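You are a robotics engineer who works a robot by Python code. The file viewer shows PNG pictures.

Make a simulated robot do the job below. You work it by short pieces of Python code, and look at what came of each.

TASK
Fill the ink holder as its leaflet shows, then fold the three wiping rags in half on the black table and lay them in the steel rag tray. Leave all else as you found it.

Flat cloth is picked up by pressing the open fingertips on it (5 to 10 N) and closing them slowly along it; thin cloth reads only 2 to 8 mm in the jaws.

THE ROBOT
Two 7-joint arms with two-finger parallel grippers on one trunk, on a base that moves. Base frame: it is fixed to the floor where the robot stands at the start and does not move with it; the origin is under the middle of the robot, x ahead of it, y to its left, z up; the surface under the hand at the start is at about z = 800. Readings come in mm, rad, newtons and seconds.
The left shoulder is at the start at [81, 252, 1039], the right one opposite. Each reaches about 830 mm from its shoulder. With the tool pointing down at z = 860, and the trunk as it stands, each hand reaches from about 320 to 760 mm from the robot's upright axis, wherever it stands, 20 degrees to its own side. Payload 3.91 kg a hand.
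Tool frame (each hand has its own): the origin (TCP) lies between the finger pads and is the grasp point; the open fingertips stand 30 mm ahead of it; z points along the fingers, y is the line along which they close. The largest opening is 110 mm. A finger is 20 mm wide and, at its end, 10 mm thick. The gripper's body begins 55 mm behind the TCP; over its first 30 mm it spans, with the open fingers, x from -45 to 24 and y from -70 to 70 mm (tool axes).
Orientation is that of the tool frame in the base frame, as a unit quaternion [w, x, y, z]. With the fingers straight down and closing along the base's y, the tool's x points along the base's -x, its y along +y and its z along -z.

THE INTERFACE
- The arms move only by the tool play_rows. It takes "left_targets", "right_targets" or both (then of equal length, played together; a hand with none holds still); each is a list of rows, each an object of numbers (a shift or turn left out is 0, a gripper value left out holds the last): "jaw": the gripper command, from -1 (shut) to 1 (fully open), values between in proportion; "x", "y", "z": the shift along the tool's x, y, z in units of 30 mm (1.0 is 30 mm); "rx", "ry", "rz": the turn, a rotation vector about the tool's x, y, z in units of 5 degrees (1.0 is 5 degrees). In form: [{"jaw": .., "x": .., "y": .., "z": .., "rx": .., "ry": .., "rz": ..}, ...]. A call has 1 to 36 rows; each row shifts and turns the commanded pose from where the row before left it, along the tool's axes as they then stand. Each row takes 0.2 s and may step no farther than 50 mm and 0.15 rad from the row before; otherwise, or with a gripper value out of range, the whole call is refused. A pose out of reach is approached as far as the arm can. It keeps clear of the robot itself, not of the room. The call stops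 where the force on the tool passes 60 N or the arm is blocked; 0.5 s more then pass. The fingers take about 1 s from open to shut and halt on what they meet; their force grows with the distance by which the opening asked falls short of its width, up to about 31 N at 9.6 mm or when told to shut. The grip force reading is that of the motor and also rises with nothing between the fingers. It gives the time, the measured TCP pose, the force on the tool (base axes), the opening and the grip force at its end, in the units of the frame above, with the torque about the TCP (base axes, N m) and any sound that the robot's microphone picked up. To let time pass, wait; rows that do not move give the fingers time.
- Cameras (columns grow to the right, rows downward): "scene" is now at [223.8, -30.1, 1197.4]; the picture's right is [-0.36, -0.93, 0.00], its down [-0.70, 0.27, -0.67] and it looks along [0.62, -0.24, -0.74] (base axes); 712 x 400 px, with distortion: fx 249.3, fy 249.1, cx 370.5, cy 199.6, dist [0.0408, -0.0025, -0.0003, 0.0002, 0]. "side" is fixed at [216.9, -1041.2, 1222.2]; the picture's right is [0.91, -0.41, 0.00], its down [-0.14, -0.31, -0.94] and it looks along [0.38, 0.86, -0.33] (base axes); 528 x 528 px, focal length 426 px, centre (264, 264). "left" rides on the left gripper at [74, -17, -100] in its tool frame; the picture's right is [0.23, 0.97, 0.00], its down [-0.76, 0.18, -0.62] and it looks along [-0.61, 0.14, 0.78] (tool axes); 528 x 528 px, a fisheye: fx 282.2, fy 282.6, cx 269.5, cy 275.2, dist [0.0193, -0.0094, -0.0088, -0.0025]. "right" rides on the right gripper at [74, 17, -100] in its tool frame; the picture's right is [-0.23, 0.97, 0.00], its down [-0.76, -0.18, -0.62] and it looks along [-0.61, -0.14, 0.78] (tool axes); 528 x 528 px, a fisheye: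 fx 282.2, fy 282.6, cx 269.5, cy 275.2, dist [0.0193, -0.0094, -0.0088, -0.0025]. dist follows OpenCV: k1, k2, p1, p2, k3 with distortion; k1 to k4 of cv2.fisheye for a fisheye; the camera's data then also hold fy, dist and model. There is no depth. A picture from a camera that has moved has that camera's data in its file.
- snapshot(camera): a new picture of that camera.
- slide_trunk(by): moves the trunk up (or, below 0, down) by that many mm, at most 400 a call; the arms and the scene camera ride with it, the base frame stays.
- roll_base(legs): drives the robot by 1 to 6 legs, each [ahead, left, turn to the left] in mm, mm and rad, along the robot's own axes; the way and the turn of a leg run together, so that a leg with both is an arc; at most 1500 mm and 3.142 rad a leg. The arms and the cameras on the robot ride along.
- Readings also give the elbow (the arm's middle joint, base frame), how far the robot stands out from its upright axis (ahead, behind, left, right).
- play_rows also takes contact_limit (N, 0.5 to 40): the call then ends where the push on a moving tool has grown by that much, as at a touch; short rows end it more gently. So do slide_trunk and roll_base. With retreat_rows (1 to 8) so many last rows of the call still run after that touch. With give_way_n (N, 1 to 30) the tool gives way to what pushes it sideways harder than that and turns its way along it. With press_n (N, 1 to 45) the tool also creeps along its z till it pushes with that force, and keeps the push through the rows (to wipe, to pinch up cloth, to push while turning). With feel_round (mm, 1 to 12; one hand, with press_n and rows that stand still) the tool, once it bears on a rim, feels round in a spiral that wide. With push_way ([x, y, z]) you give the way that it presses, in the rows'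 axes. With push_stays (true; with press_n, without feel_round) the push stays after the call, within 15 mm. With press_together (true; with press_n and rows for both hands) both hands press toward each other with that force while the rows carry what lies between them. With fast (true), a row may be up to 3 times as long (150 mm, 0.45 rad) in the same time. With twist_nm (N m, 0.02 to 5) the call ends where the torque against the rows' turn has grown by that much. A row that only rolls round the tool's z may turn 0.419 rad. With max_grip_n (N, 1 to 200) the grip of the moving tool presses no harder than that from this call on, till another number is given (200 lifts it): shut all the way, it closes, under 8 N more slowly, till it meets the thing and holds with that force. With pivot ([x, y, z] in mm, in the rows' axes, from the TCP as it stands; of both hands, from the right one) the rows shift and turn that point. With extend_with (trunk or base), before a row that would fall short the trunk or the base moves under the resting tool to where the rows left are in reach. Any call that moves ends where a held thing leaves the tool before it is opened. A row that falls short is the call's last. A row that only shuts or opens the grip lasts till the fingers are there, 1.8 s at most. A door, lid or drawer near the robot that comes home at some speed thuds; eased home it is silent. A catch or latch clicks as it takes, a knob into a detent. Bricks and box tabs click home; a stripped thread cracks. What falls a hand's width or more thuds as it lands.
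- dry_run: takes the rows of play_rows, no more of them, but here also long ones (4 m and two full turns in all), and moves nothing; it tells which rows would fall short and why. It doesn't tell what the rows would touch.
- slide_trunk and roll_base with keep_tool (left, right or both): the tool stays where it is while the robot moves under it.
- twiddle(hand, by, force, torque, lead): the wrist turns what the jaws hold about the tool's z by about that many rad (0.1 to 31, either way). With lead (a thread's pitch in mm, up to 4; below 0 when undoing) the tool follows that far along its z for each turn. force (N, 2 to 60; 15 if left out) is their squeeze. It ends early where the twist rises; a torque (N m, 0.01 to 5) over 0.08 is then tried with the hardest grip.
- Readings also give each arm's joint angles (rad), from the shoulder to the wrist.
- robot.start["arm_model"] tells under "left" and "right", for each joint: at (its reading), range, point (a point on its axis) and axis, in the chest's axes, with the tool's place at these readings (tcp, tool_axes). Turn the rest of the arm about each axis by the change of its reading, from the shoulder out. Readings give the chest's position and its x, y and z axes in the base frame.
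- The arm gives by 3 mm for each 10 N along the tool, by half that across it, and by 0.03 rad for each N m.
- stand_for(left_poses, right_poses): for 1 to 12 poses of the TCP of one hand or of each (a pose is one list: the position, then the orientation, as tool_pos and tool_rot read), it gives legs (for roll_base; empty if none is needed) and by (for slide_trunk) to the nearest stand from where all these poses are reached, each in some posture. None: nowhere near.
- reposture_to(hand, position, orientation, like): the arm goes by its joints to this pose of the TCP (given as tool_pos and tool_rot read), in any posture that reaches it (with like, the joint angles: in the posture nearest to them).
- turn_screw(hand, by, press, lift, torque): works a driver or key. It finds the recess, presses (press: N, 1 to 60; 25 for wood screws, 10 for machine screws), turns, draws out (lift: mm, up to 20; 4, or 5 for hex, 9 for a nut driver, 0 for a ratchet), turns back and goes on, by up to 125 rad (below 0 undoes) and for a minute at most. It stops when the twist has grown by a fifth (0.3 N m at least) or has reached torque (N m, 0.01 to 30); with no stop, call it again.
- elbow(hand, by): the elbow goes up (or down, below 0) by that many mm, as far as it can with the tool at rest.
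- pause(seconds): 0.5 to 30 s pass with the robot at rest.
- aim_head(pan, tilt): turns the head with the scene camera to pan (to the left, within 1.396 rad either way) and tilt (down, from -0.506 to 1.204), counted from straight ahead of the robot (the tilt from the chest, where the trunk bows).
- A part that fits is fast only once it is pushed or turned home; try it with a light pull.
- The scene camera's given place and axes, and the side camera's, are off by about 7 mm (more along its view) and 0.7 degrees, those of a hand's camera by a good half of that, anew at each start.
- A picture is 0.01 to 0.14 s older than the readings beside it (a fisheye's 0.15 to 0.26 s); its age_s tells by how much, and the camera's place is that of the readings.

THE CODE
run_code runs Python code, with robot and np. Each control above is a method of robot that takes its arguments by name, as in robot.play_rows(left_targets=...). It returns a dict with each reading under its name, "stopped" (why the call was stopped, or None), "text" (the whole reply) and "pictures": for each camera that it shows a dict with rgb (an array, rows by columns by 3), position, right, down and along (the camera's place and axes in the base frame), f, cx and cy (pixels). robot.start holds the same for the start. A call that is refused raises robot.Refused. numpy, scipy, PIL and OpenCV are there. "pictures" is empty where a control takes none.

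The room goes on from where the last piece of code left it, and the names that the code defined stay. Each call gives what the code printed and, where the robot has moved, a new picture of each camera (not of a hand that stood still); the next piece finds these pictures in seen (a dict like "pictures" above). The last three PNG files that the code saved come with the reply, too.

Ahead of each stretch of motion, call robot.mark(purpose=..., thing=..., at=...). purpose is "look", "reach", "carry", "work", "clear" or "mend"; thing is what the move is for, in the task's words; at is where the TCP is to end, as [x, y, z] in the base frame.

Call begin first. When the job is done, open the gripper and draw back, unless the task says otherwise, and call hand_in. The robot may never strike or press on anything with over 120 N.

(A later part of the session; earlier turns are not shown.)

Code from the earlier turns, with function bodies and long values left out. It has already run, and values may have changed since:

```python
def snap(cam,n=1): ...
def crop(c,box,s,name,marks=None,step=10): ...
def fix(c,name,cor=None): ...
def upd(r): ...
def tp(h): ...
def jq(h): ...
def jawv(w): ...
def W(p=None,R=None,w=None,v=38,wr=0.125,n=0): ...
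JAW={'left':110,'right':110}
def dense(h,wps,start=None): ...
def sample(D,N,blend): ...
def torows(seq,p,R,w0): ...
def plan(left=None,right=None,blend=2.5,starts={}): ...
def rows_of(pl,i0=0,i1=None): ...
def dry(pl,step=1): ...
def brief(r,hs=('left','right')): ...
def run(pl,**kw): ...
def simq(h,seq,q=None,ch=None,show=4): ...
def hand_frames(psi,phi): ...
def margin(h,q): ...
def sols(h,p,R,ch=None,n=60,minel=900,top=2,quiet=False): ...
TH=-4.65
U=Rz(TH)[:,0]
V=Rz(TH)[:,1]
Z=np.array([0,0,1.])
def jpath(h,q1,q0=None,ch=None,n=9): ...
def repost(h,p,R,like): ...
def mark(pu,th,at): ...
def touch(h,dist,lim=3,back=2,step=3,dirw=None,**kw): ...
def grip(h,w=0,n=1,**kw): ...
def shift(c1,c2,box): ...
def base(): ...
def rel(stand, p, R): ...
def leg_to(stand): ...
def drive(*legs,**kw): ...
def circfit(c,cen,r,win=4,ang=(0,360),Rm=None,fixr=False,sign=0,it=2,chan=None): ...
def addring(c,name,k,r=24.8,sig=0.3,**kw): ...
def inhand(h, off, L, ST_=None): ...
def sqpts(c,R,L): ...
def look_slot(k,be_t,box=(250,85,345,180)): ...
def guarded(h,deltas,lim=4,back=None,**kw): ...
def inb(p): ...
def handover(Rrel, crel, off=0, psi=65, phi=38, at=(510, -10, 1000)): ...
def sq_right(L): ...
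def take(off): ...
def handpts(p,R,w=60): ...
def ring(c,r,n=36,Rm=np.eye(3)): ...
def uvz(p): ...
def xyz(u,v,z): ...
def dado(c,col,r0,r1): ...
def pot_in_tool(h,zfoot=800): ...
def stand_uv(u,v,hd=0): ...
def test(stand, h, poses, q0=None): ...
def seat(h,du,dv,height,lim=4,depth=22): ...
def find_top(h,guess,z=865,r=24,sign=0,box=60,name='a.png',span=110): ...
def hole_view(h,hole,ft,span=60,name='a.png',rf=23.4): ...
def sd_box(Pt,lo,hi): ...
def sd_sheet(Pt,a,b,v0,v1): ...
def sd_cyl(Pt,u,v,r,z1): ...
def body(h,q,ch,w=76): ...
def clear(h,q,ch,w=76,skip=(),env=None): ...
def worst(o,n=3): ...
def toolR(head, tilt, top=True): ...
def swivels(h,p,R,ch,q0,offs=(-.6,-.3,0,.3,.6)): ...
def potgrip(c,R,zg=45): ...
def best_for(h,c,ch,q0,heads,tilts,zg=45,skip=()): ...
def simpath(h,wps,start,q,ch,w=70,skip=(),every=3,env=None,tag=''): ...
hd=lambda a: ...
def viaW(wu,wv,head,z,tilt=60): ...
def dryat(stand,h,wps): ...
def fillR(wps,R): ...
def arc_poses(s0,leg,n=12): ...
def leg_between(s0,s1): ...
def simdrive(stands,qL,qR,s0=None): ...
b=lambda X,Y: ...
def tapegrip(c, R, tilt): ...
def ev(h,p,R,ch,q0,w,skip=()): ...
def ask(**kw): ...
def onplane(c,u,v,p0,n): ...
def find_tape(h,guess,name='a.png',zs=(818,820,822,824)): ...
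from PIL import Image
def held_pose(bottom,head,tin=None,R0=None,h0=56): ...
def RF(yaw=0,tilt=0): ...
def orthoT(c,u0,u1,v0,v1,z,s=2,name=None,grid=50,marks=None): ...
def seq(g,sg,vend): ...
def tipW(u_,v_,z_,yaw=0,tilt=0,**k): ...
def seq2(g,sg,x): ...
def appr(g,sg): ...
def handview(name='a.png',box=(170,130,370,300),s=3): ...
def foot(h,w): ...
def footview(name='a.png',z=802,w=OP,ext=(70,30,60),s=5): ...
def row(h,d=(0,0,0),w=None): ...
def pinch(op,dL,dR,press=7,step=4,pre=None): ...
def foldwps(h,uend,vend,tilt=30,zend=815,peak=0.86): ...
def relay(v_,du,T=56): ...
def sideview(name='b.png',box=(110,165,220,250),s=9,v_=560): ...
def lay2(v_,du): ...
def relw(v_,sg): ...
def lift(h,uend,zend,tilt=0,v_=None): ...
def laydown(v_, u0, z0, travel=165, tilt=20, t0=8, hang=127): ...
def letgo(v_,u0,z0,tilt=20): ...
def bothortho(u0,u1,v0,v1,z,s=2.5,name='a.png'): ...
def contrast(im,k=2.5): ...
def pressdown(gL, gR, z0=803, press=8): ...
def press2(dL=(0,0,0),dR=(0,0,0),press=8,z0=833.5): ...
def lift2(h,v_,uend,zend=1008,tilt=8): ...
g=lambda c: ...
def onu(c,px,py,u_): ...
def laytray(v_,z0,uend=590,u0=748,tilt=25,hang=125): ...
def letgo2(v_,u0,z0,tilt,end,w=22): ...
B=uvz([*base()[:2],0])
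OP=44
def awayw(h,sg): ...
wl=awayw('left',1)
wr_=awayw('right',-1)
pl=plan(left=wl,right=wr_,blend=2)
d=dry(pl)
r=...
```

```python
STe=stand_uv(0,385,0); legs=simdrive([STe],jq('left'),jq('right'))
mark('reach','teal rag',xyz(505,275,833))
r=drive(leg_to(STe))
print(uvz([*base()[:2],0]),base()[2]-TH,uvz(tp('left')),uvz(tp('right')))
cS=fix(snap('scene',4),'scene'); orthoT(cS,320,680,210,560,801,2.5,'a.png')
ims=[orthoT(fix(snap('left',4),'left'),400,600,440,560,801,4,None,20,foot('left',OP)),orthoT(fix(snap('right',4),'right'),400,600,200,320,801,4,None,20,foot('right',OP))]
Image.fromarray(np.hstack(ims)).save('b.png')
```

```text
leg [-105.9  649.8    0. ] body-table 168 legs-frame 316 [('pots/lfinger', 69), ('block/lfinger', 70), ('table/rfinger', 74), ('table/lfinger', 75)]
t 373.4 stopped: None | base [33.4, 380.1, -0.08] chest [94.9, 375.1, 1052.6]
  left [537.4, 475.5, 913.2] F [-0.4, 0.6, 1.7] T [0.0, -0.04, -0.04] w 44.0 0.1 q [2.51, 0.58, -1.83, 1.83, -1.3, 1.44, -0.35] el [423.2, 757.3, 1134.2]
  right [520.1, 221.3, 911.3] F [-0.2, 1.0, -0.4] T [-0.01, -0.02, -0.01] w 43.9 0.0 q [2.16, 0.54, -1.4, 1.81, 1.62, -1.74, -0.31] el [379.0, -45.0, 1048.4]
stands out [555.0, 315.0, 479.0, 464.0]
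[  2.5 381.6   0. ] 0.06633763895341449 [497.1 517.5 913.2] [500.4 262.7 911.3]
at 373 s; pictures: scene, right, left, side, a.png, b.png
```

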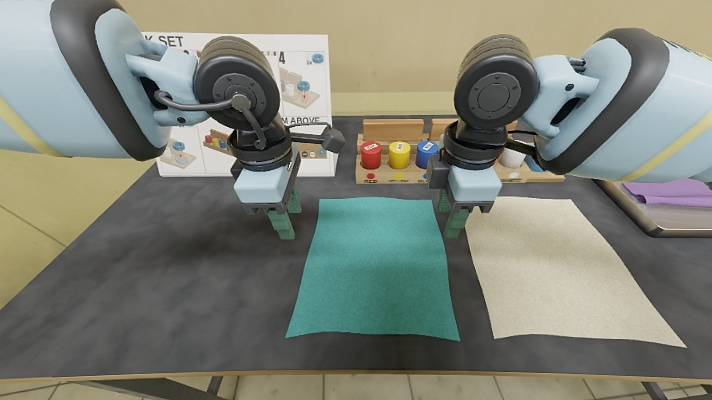

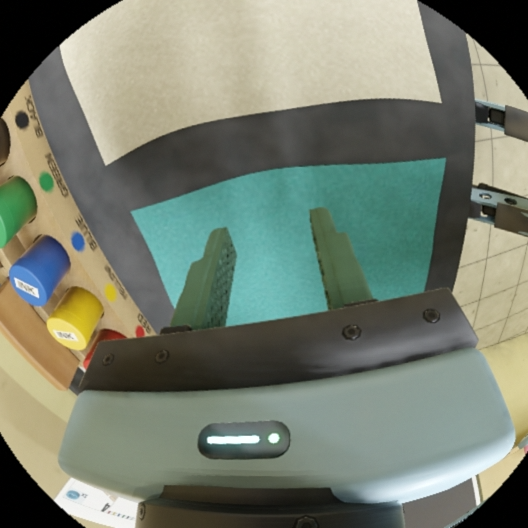

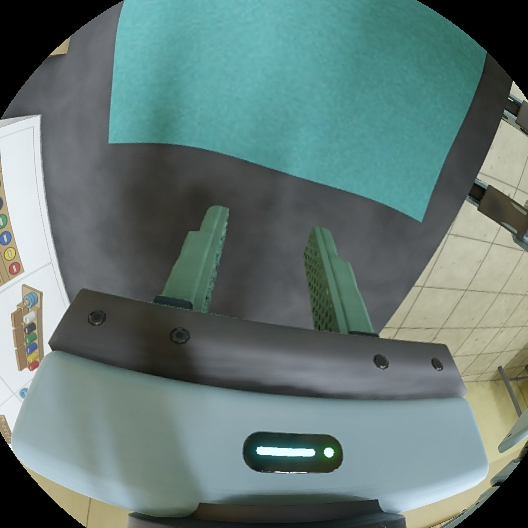

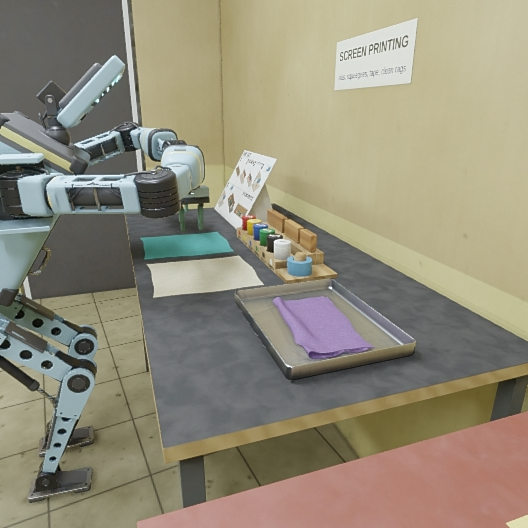

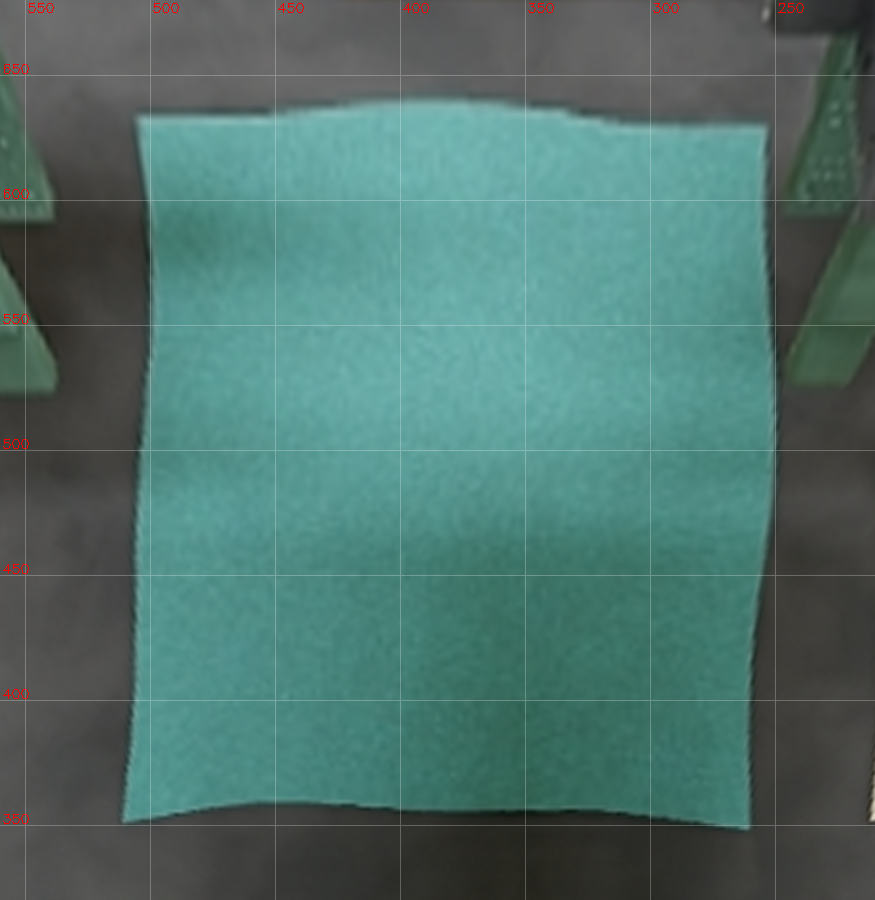

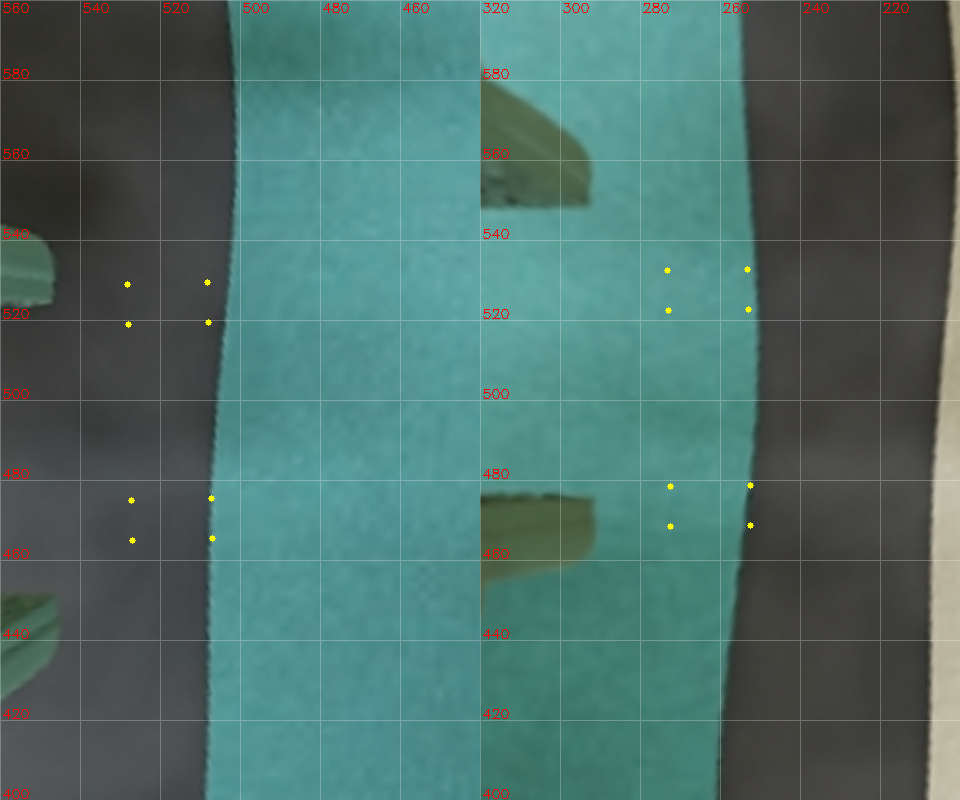

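```python
gl=(507,484); gr=(503,273)
def hover(gl,gr,z=812):
    pl=plan(left=[tipW(gl[0],gl[1],z+22,90,0,v=26),tipW(gl[0],gl[1],z,90,0,v=13)],right=[tipW(gr[0],gr[1],z+22,90,0,v=26),tipW(gr[0],gr[1],z,90,0,v=13)],blend=2)
    return run(pl)
mark('reach','teal rag',xyz(*gr,832)); hover(gl,gr)
mark('work','teal rag',xyz(*gr,832))
f_=press2(dL=(xyz(*gl,0)-tp('left'))*[1,1,0],dR=(xyz(*gr,0)-tp('right'))*[1,1,0],press=8,z0=832)
if f_>6: r=pinch(OP,U*0,U*0,press=8,step=4.4)
handview(box=(130,110,430,330),s=2.1)
cS=fix(snap('scene',4),'scene'); orthoT(cS,320,680,210,560,801,2.2,'b.png')
```

```text
t 375.2 stopped: None | base [33.5, 379.9, -0.08] chest [94.7, 374.8, 1052.8]
  left [543.7, 441.0, 841.3] F [0.2, 0.5, -0.6] T [-0.03, 0.0, -0.02] w 44.0 0.1 q [2.37, 0.47, -1.88, 1.76, -1.42, 1.34, -0.32] el [443.4, 721.5, 1097.0]
  right [523.7, 231.5, 842.5] F [-0.8, -0.6, 0.0] T [-0.02, -0.02, 0.01] w 43.9 0.1 q [2.05, 0.52, -1.46, 1.8, 1.49, -1.65, -0.3] el [385.7, -43.7, 1009.0]
   ["left joints allow a turn about the tool's z of: [2.618, -3.665]", "right joints allow a turn about the tool's z of: [3.316, -2.618]"]
  err left [-0.9 -0.3 -0.7] [0.16, -0.01, 0.03]
  err right [0.2 0.2 0.5] [-0.26, -0.39, 0.03]
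t 377.0 stopped: None | base [33.5, 379.9, -0.08] chest [93.9, 374.7, 1051.7]
  left [546.2, 442.4, 831.9] F [-1.0, 1.6, 8.8] T [0.05, 0.03, -0.04] w 44.2 0.0 q [2.35, 0.46, -1.88, 1.76, -1.44, 1.33, -0.32] el [444.5, 721.2, 1091.4]
  right [522.6, 231.2, 831.5] F [1.1, -0.8, 7.9] T [-0.02, 0.09, 0.02] w 44.0 0.1 q [2.03, 0.52, -1.47, 1.8, 1.47, -1.63, -0.3] el [379.2, -45.1, 1002.2]
   ["left joints allow a turn about the tool's z of: [2.618, -3.316]", "right joints allow a turn about the tool's z of: [3.316, -2.618]"]
[508.5 485.2 831.9] [502.1 272.8 831.5]
t 380.9 stopped: stopped in row 9 (right hand): the held thing left the tool; the commanded pose is now the measured one | base [33.5, 379.9, -0.08] chest [94.3, 374.6, 1051.5]
  left [546.5, 442.0, 832.1] F [-0.8, -0.4, 2.2] T [0.04, 0.01, -0.03] w 2.3 0.2 q [2.35, 0.47, -1.88, 1.76, -1.44, 1.33, -0.32] el [451.1, 724.0, 1089.6]
  right [522.6, 230.9, 832.6] F [-1.2, 0.6, 1.3] T [-0.04, 0.03, 0.01] w 4.0 0.2 q [2.03, 0.52, -1.47, 1.8, 1.47, -1.63, -0.3] el [379.0, -42.5, 1006.8]
   ["left joints allow a turn about the tool's z of: [2.618, -3.316]", "right joints allow a turn about the tool's z of: [3.316, -2.618]", 'stopped in row 9 (right hand): the held thing left the tool; the commanded pose is now the measured one']
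[508.9 484.8 832.1] [502.2 272.5 832.6]
at 381 s; pictures: scene, right, left, side, a.png, b.png
```

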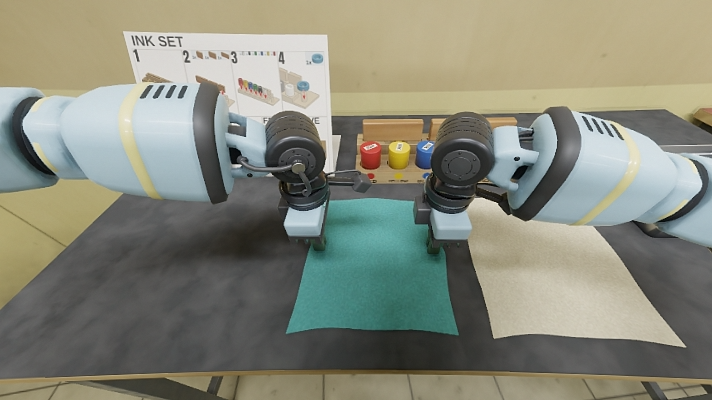

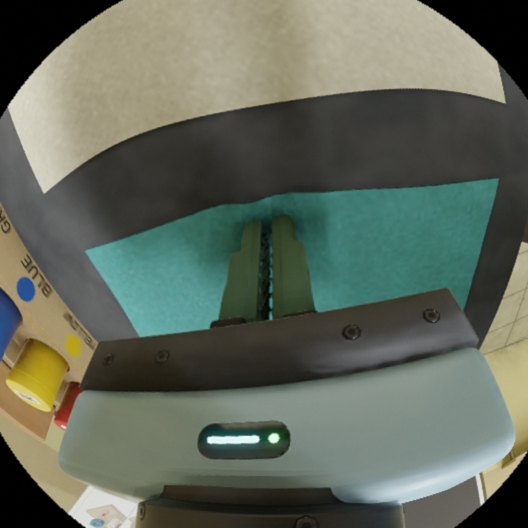

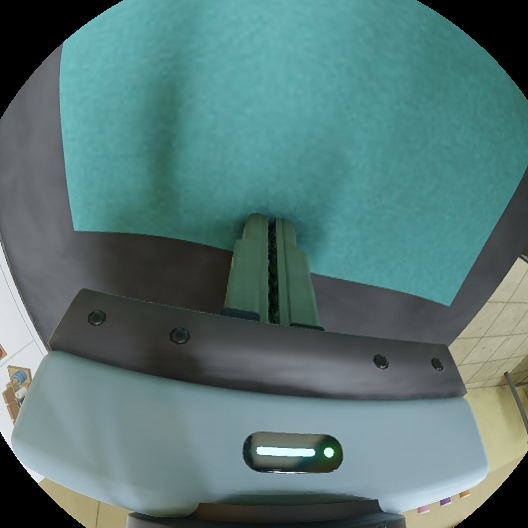

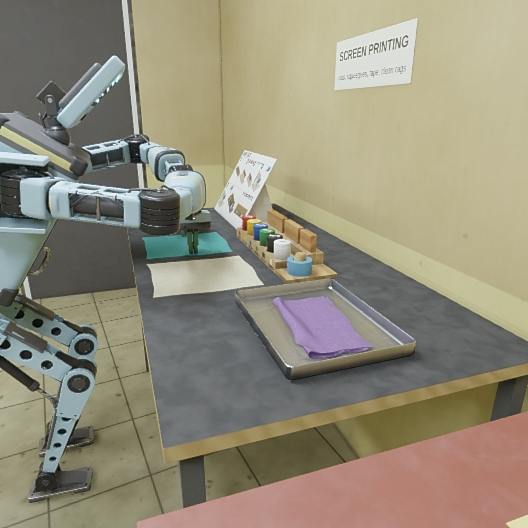

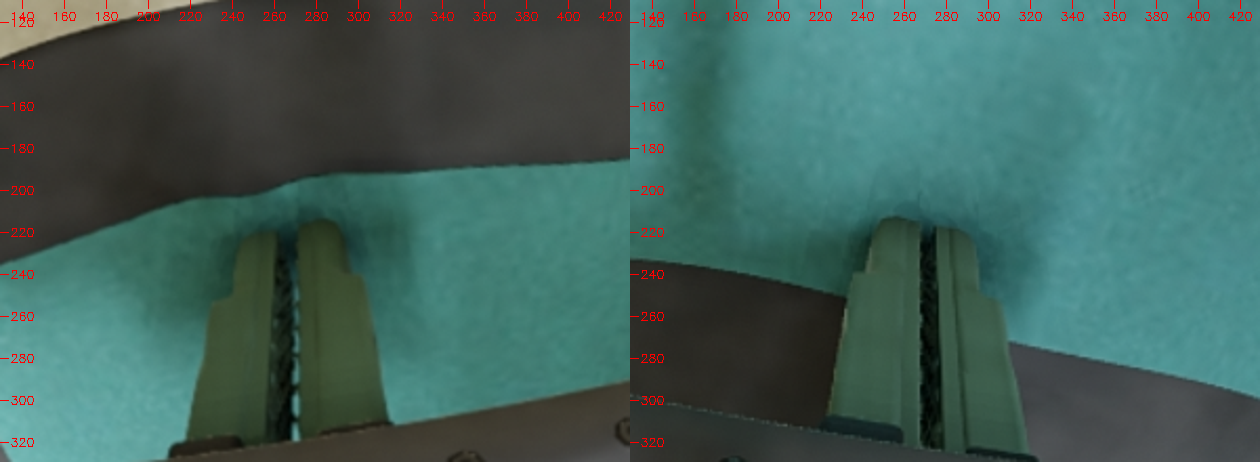

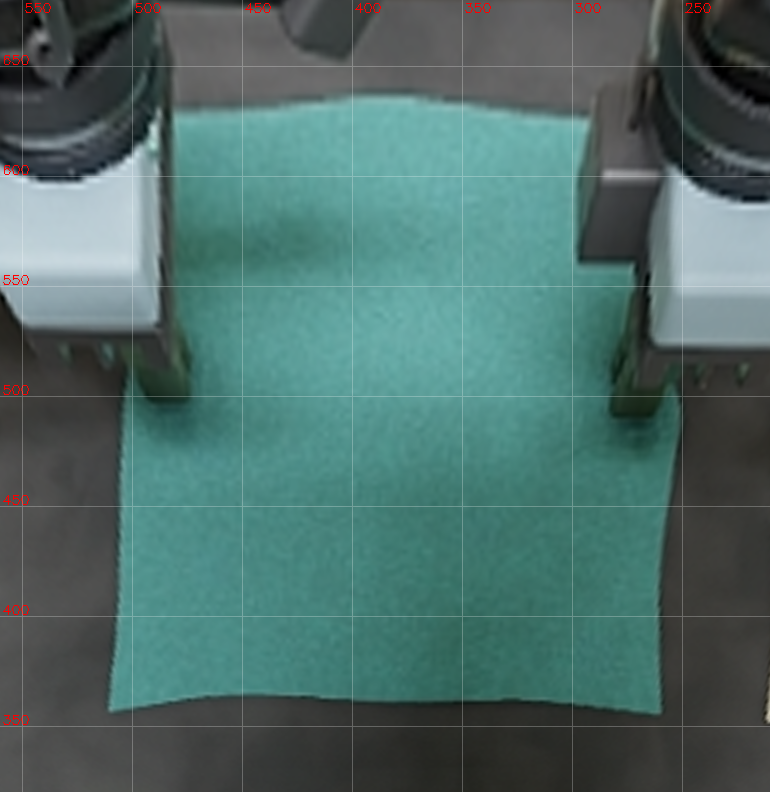

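```python
OPW=80
mark('mend','teal rag',xyz(*gr,832))
pl=plan(left=[tipW(508,486,811,90,0,w=4,v=9),tipW(507,487,812,90,0,w=OPW,n=3)],right=[tipW(502,271,811,90,0,w=4,v=9),tipW(503,270,812,90,0,w=OPW,n=3)],blend=1); r=run(pl)
f_=press2(dL=(xyz(507,487,0)-tp('left'))*[1,1,0],dR=(xyz(503,270,0)-tp('right'))*[1,1,0],press=8,z0=832)
if f_>6:
    ws=[75,70,65,60,55,50]
    r=upd(robot.play_rows(left_targets=[row('left',w=w_) for w_ in ws],right_targets=[row('right',w=w_) for w_ in ws],press_n=8)); brief(r); JAW['left']=JAW['right']=50
handview(box=(130,110,430,330),s=2.1)
```

```text
t 383.1 stopped: None | base [33.5, 379.9, -0.08] chest [95.8, 373.3, 1052.6]
  left [545.3, 442.1, 840.8] F [0.3, 0.0, 0.3] T [-0.05, 0.02, 0.05] w 80.1 0.0 q [2.36, 0.48, -1.87, 1.78, -1.42, 1.34, -0.32] el [443.6, 727.4, 1095.0]
  right [524.6, 226.8, 839.9] F [-0.2, -0.1, -0.4] T [0.02, 0.02, 0.02] w 80.8 0.0 q [2.04, 0.53, -1.45, 1.8, 1.48, -1.65, -0.31] el [378.7, -43.1, 1009.0]
   ["left joints allow a turn about the tool's z of: [2.618, -3.665]", "right joints allow a turn about the tool's z of: [3.316, -2.618]"]
  err left [ 0.5 -2.2 -1.2] [-0.24, 0.09, -0.13]
  err right [ 1.4 -1.5 -2.1] [0.16, -0.01, -0.13]
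t 384.9 stopped: None | base [33.5, 379.9, -0.08] chest [95.7, 374.3, 1053.4]
  left [544.3, 444.8, 831.2] F [-0.2, 1.6, 9.0] T [0.07, 0.12, -0.05] w 80.4 0.0 q [2.35, 0.48, -1.87, 1.78, -1.44, 1.32, -0.32] el [446.2, 730.2, 1089.9]
  right [523.4, 229.7, 830.9] F [0.7, -0.5, 8.6] T [-0.05, 0.11, 0.02] w 80.3 0.0 q [2.02, 0.52, -1.46, 1.8, 1.47, -1.64, -0.3] el [379.2, -43.6, 1005.7]
   ["left joints allow a turn about the tool's z of: [2.618, -3.316]", "right joints allow a turn about the tool's z of: [3.316, -2.618]"]
[506.4 487.5 831.2] [503.1 271.4 830.9]
t 387.5 stopped: None | base [33.5, 379.9, -0.08] chest [95.6, 374.4, 1053.4]
  left [543.2, 444.8, 831.2] F [-0.6, 0.1, 7.5] T [0.06, 0.11, 0.02] w 50.7 2.1 q [2.35, 0.48, -1.87, 1.78, -1.44, 1.32, -0.32] el [446.2, 730.2, 1089.9]
  right [523.3, 229.7, 832.6] F [-1.8, 1.1, 8.4] T [0.05, 0.04, 0.02] w 50.6 2.3 q [2.02, 0.53, -1.46, 1.8, 1.47, -1.64, -0.3] el [378.8, -45.3, 1005.7]
   ["left joints allow a turn about the tool's z of: [2.618, -3.316]", "right joints allow a turn about the tool's z of: [3.316, -2.618]"]
at 388 s; pictures: scene, right, left, side, a.png
```

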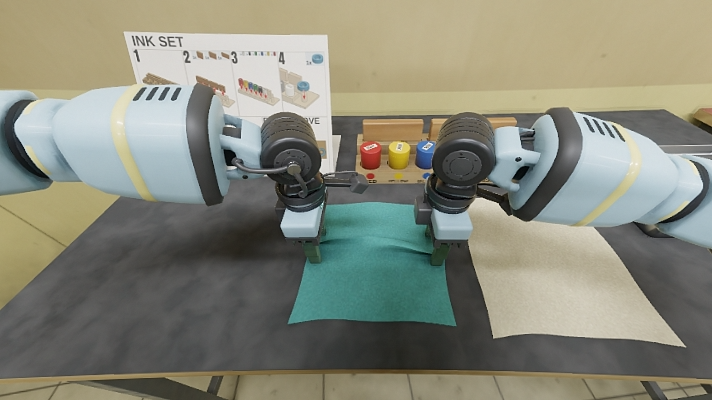

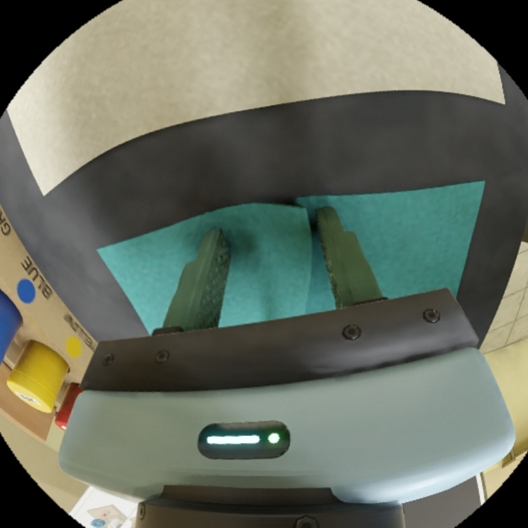

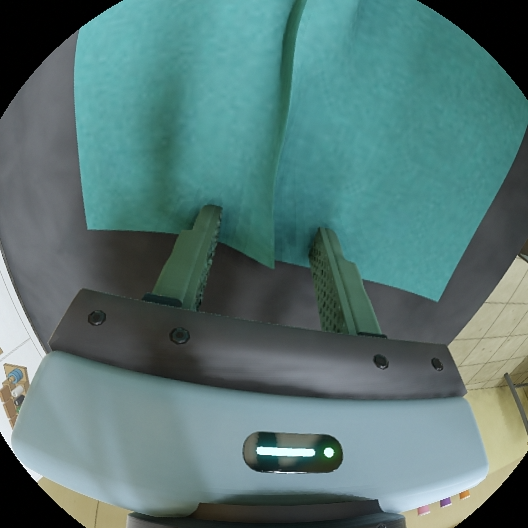

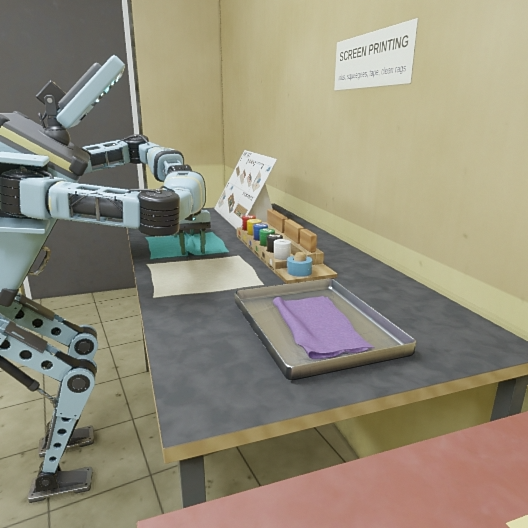

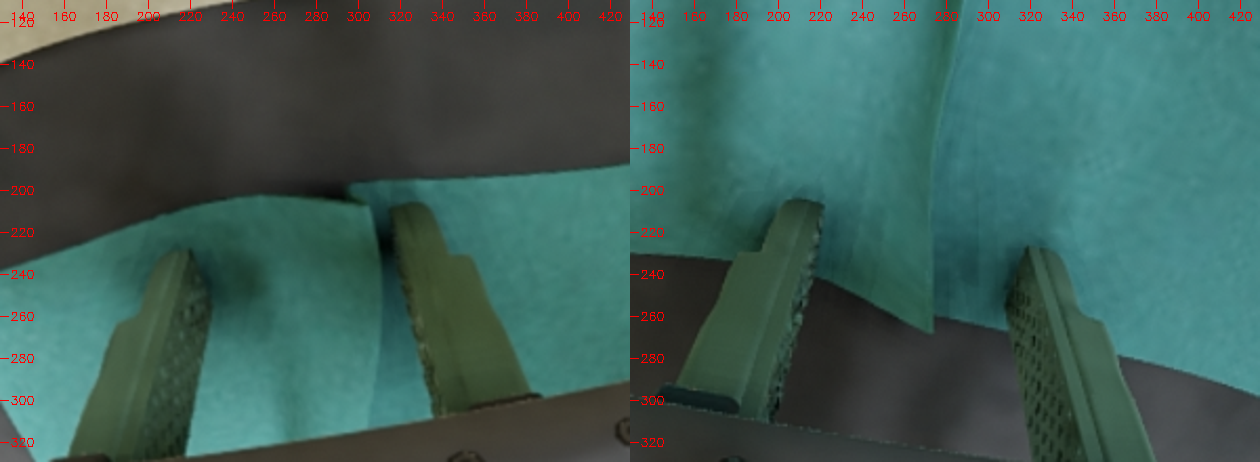

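```python
mark('work','teal rag',xyz(*gr,832))
r=pinch(50,U*0,U*0,press=8,step=5.5)
handview(box=(130,110,430,330),s=2.1)
cS=fix(snap('scene',4),'scene'); orthoT(cS,320,680,210,560,801,2.2,'b.png')
```

```text
t 396.1 stopped: None | base [33.5, 379.9, -0.08] chest [95.9, 374.3, 1053.3]
  left [545.8, 444.2, 830.5] F [4.2, -1.2, 6.4] T [-0.02, -0.06, -0.01] w 3.5 7.6 q [2.35, 0.48, -1.87, 1.78, -1.45, 1.32, -0.32] el [442.9, 731.2, 1090.9]
  right [523.5, 230.8, 831.6] F [1.1, 1.8, 7.8] T [-0.04, -0.03, 0.04] w 3.2 27.7 q [2.02, 0.52, -1.46, 1.8, 1.46, -1.64, -0.3] el [382.3, -41.0, 1001.1]
   ["left joints allow a turn about the tool's z of: [2.618, -3.316]", "right joints allow a turn about the tool's z of: [3.316, -2.618]"]
[508.  487.  830.5] [503.1 272.5 831.6]
at 396 s; pictures: scene, right, left, side, a.png, b.png
```

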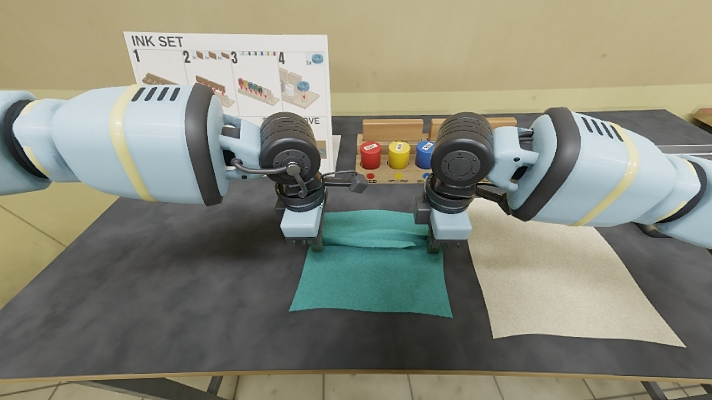

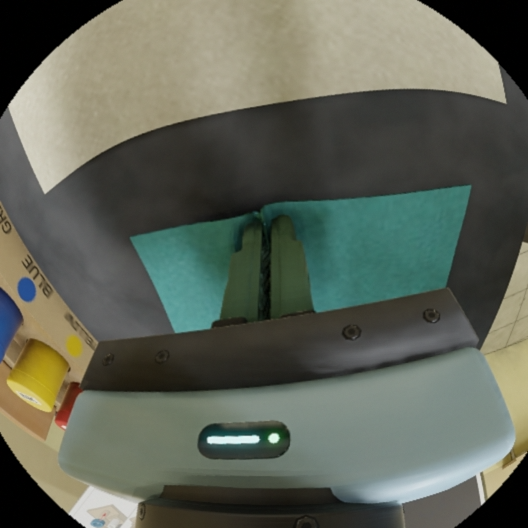

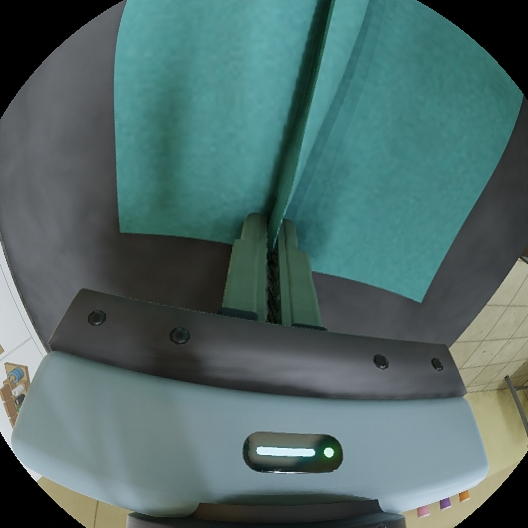

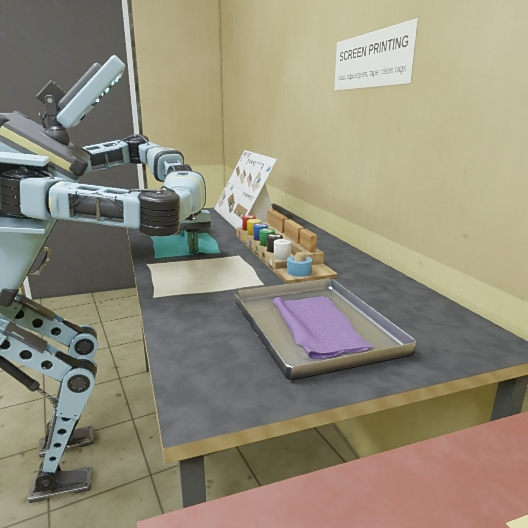

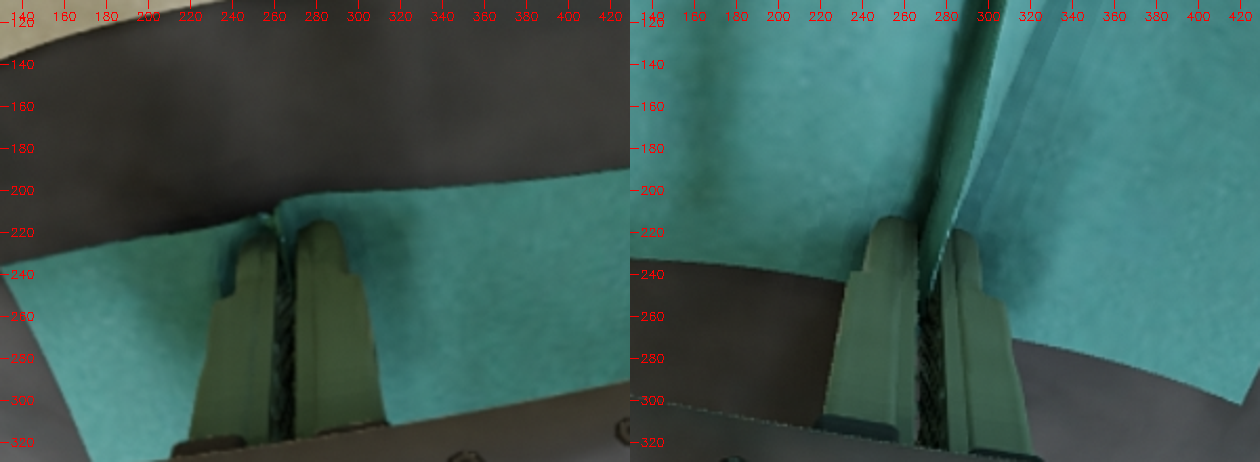

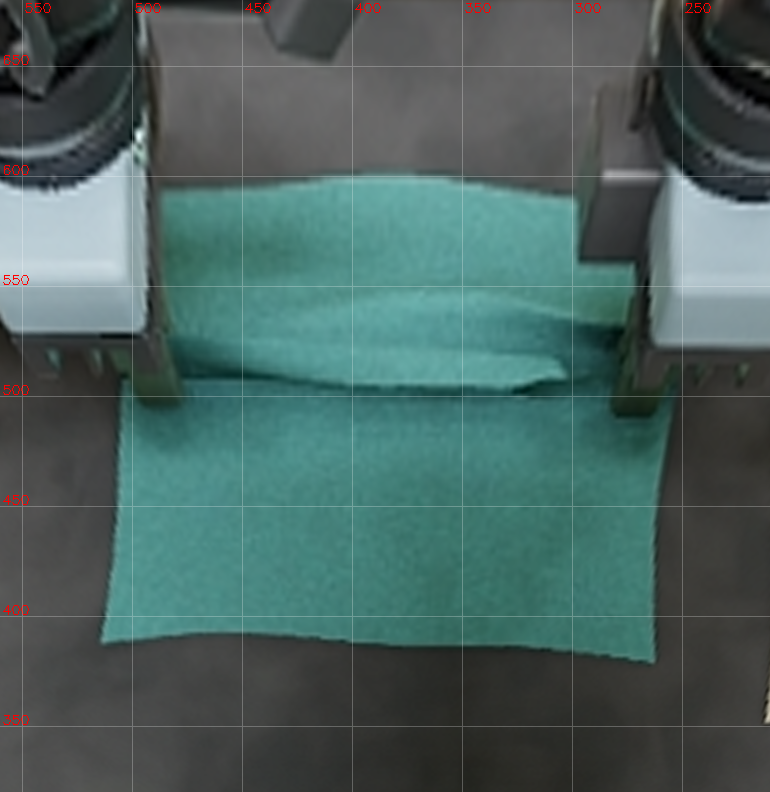

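```python
vl,vr=uvz(tp('left'))[1],uvz(tp('right'))[1]
def lift3(h,uend,zend,tilt=8):
    u0,v0,z0=uvz(tp(h)); return [tipW(u0+1,v0,z0-30+15,90,0,v=9),tipW(u0+(uend-u0)*0.3,v0,880,90,tilt/2,v=22),tipW(uend,v0,zend,90,tilt,v=20)]
wl=lift3('left',606,952); wr_=lift3('right',604,954)
pl=plan(left=wl,right=wr_,blend=2.5); d=dry(pl)
if 'short' not in d['text']:
    mark('work','teal rag',wr_[-1]['p']); r=run(pl)
sideview(box=(150,160,260,262),s=8,v_=255)
cS=fix(snap('scene',4),'scene'); crop(cS,(280,110,480,270),4.5,'a.png')
```

```text
dry 13 rows: every row is in reach
t 399.1 stopped: None | base [33.5, 379.9, -0.08] chest [94.6, 373.4, 1052.6]
  left [639.1, 435.6, 978.5] F [-0.4, -0.5, -1.1] T [-0.03, 0.0, 0.01] w 2.9 5.4 q [2.51, 0.36, -1.75, 1.37, -1.34, 1.52, -0.6] el [439.8, 689.8, 1151.1]
  right [620.3, 221.8, 979.7] F [-0.2, 1.4, -0.1] T [0.08, 0.02, -0.04] w 3.3 26.6 q [2.26, 0.38, -1.35, 1.4, 1.51, -1.78, -0.56] el [399.7, 2.2, 1083.7]
   ["left joints allow a turn about the tool's z of: [2.443, -3.665]", "right joints allow a turn about the tool's z of: [3.491, -2.443]"]
  err left [-0.2 -1.  -3.2] [0.23, 0.69, -0.54]
  err right [ 0.4 -1.2 -4. ] [-0.16, 0.22, 0.09]
at 400 s; pictures: scene, right, left, side, b.png, a.png
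```

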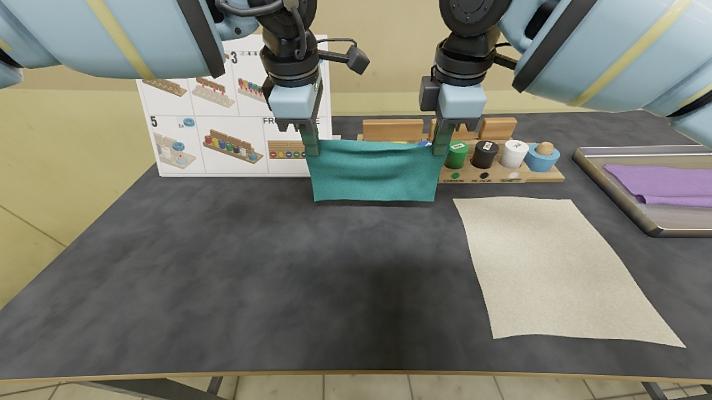

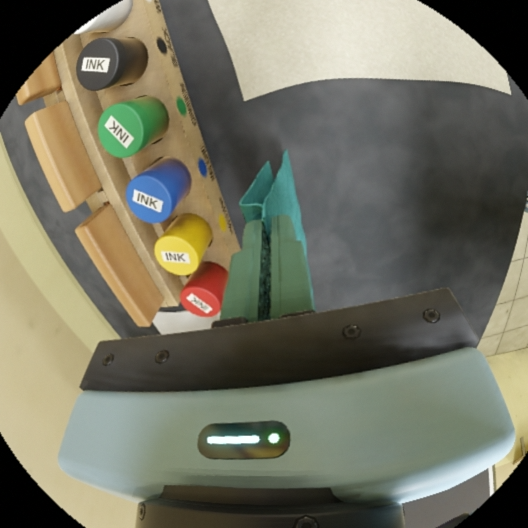

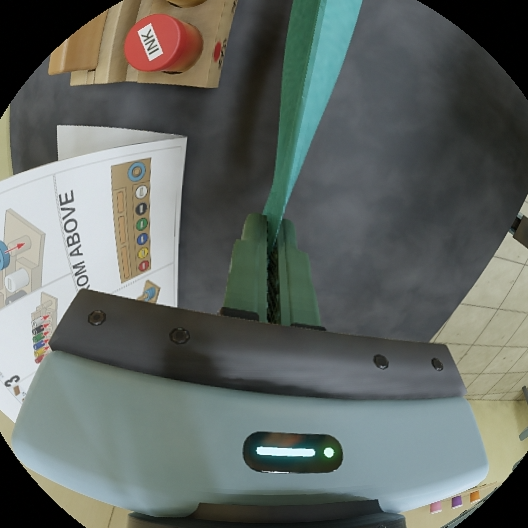

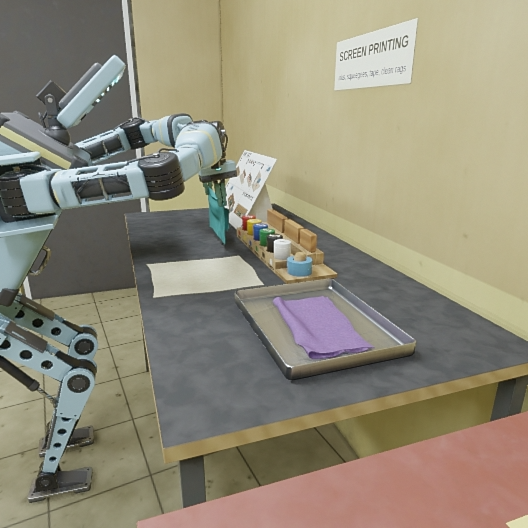

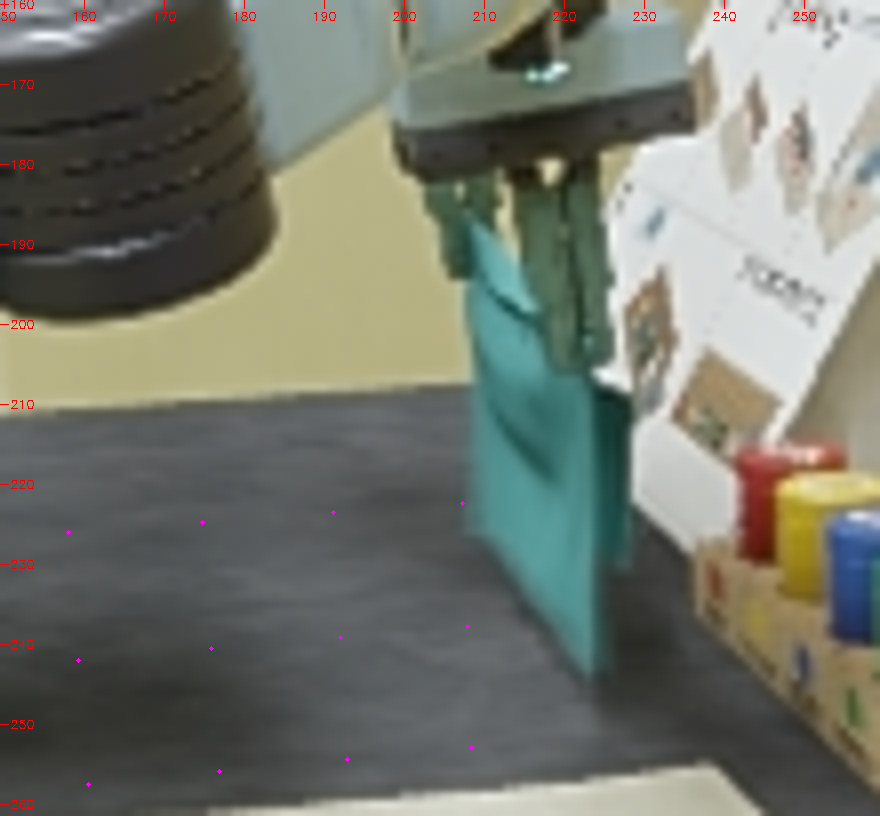

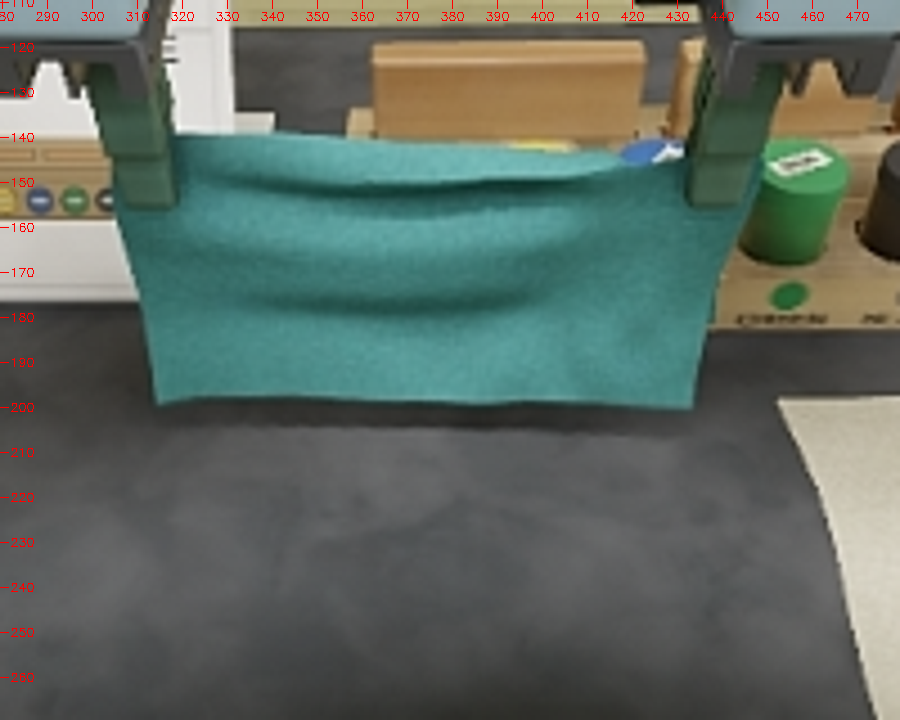

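```python
def laydown(v_,u0,z0,travel=165,tilt=22,t0=8,hang=121,zend=17):
    P=[(u0-0.12*travel,z0+hang+6,t0,16),(u0-0.38*travel,z0+hang-23,t0+3,20),(u0-0.70*travel,z0+58,(t0+tilt)/2+2,22),(u0-travel,z0+zend,tilt,15)]
    return [tipW(u_,v_,z_,90,t_,v=s_) for u_,z_,t_,s_ in P]
vl,vr=uvz(tp('left'))[1],uvz(tp('right'))[1]; print(vl,vr)
wl=laydown(486,606,800); wr_=laydown(272.5,604,800)
pl=plan(left=wl,right=wr_,blend=2); d=dry(pl)
if 'short' not in d['text']:
    mark('work','teal rag',wr_[-1]['p']); r=run(pl)
    bothortho(380,600,230,530,803,2,'a.png')
```

```text
485.9772643251691 271.3568919761596
dry 15 rows: every row is in reach
t 404.1 stopped: None | base [33.5, 379.9, -0.08] chest [95.6, 374.2, 1051.6]
  left [468.6, 449.4, 842.3] F [-0.2, -0.3, -0.7] T [-0.03, 0.0, 0.01] w 2.9 5.5 q [2.45, 0.53, -1.95, 2.31, -1.92, 1.32, 0.26] el [435.5, 745.4, 1116.9]
  right [447.2, 238.7, 842.1] F [-0.1, -0.2, 0.2] T [0.01, 0.06, 0.01] w 3.3 26.9 q [2.04, 0.61, -1.53, 2.33, 1.1, -1.66, 0.13] el [366.6, -65.7, 1006.6]
   ["left joints allow a turn about the tool's z of: [3.491, -2.967]", "right joints allow a turn about the tool's z of: [2.967, -3.316]"]
  err left [ 0.9 -0.2 -2.5] [0.24, -0.2, -0.01]
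  err right [-1.2  1.8 -2.7] [0.27, -0.04, -0.17]
at 404 s; pictures: scene, right, left, side, a.png
```

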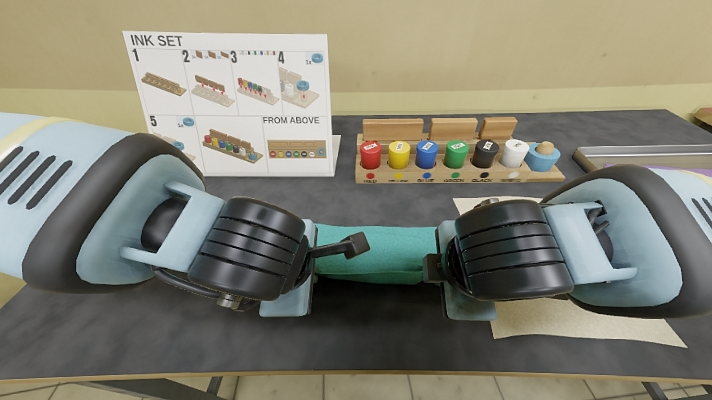

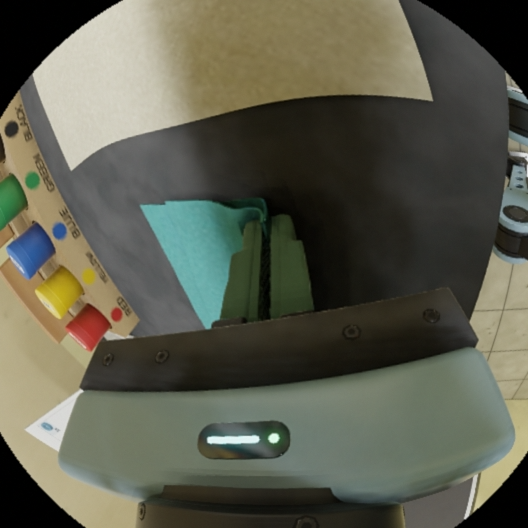

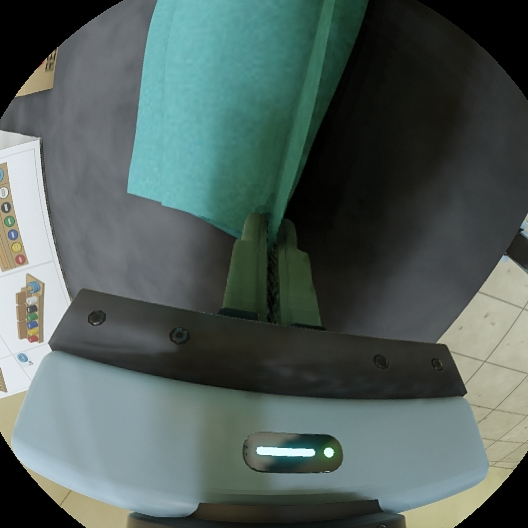

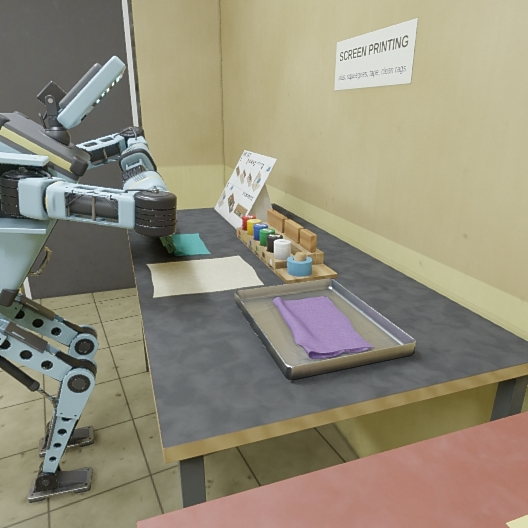

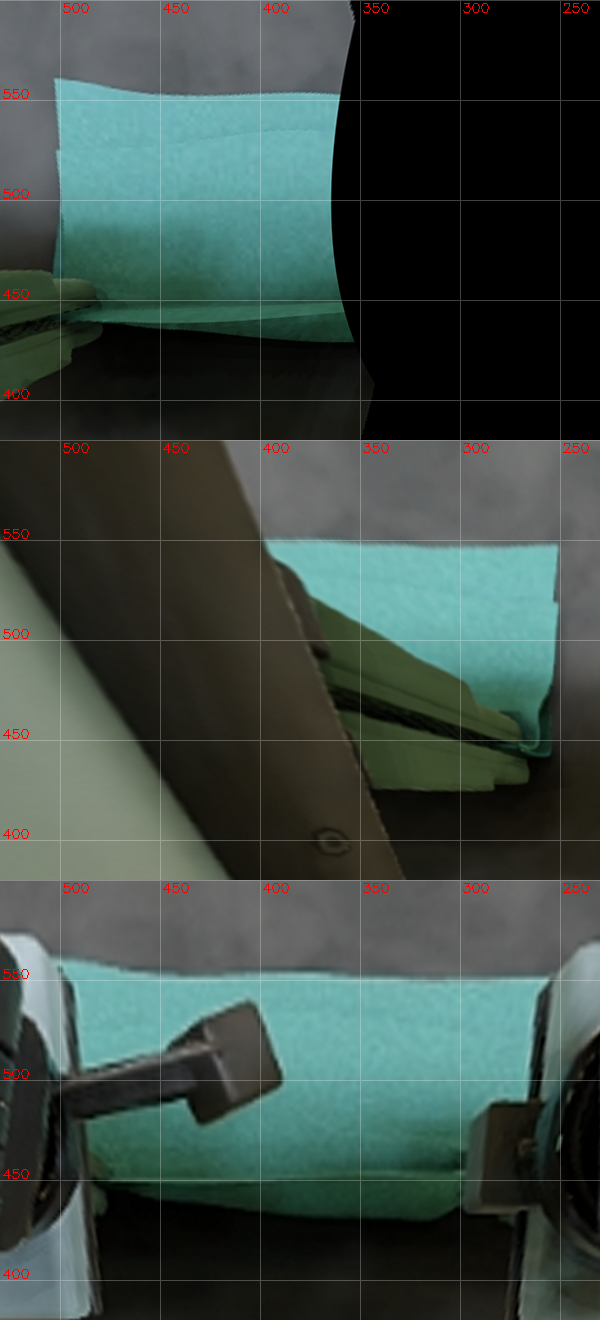

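```python
OP=44
def letgo(v_,u0,z0,tilt=20,w=44): return [tipW(u0-3,v_,z0+5,90,tilt-3,w=16,v=6),tipW(u0-14,v_,z0+16,90,tilt/2,w=w,v=8),tipW(u0-22,v_,z0+30,90,0,v=10)]
wl=letgo(486,441,816,22); wr_=letgo(273,439,816,22)
pl=plan(left=wl,right=wr_,blend=1.5); d=dry(pl)
if 'short' not in d['text']:
    mark('clear','teal rag',wr_[-1]['p']); r=run(pl)
bothortho(380,600,230,530,803,2,'a.png'); sideview(box=(130,205,230,265),s=10,v_=255)
```

```text
dry 7 rows: every row is in reach
t 406.0 stopped: None | base [33.5, 379.9, -0.08] chest [95.2, 375.2, 1051.7]
  left [455.3, 451.2, 877.5] F [0.6, -0.6, -0.2] T [-0.02, 0.0, 0.01] w 43.4 0.0 q [2.47, 0.56, -1.83, 2.11, -1.39, 1.36, -0.07] el [426.5, 751.9, 1122.6]
  right [439.6, 238.0, 877.4] F [0.3, -0.4, 0.8] T [0.03, 0.01, -0.01] w 43.8 0.0 q [2.07, 0.58, -1.39, 2.11, 1.58, -1.72, -0.04] el [372.2, -58.8, 1021.8]
   ["left joints allow a turn about the tool's z of: [2.967, -3.316]", "right joints allow a turn about the tool's z of: [2.967, -2.967]"]
  err left [-1.7  0.8  1.5] [-0.25, -0.07, 0.19]
  err right [ 1.8 -0.3  1.4] [-0.08, 0.08, -0.13]
at 406 s; pictures: scene, right, left, side, a.png, b.png
```

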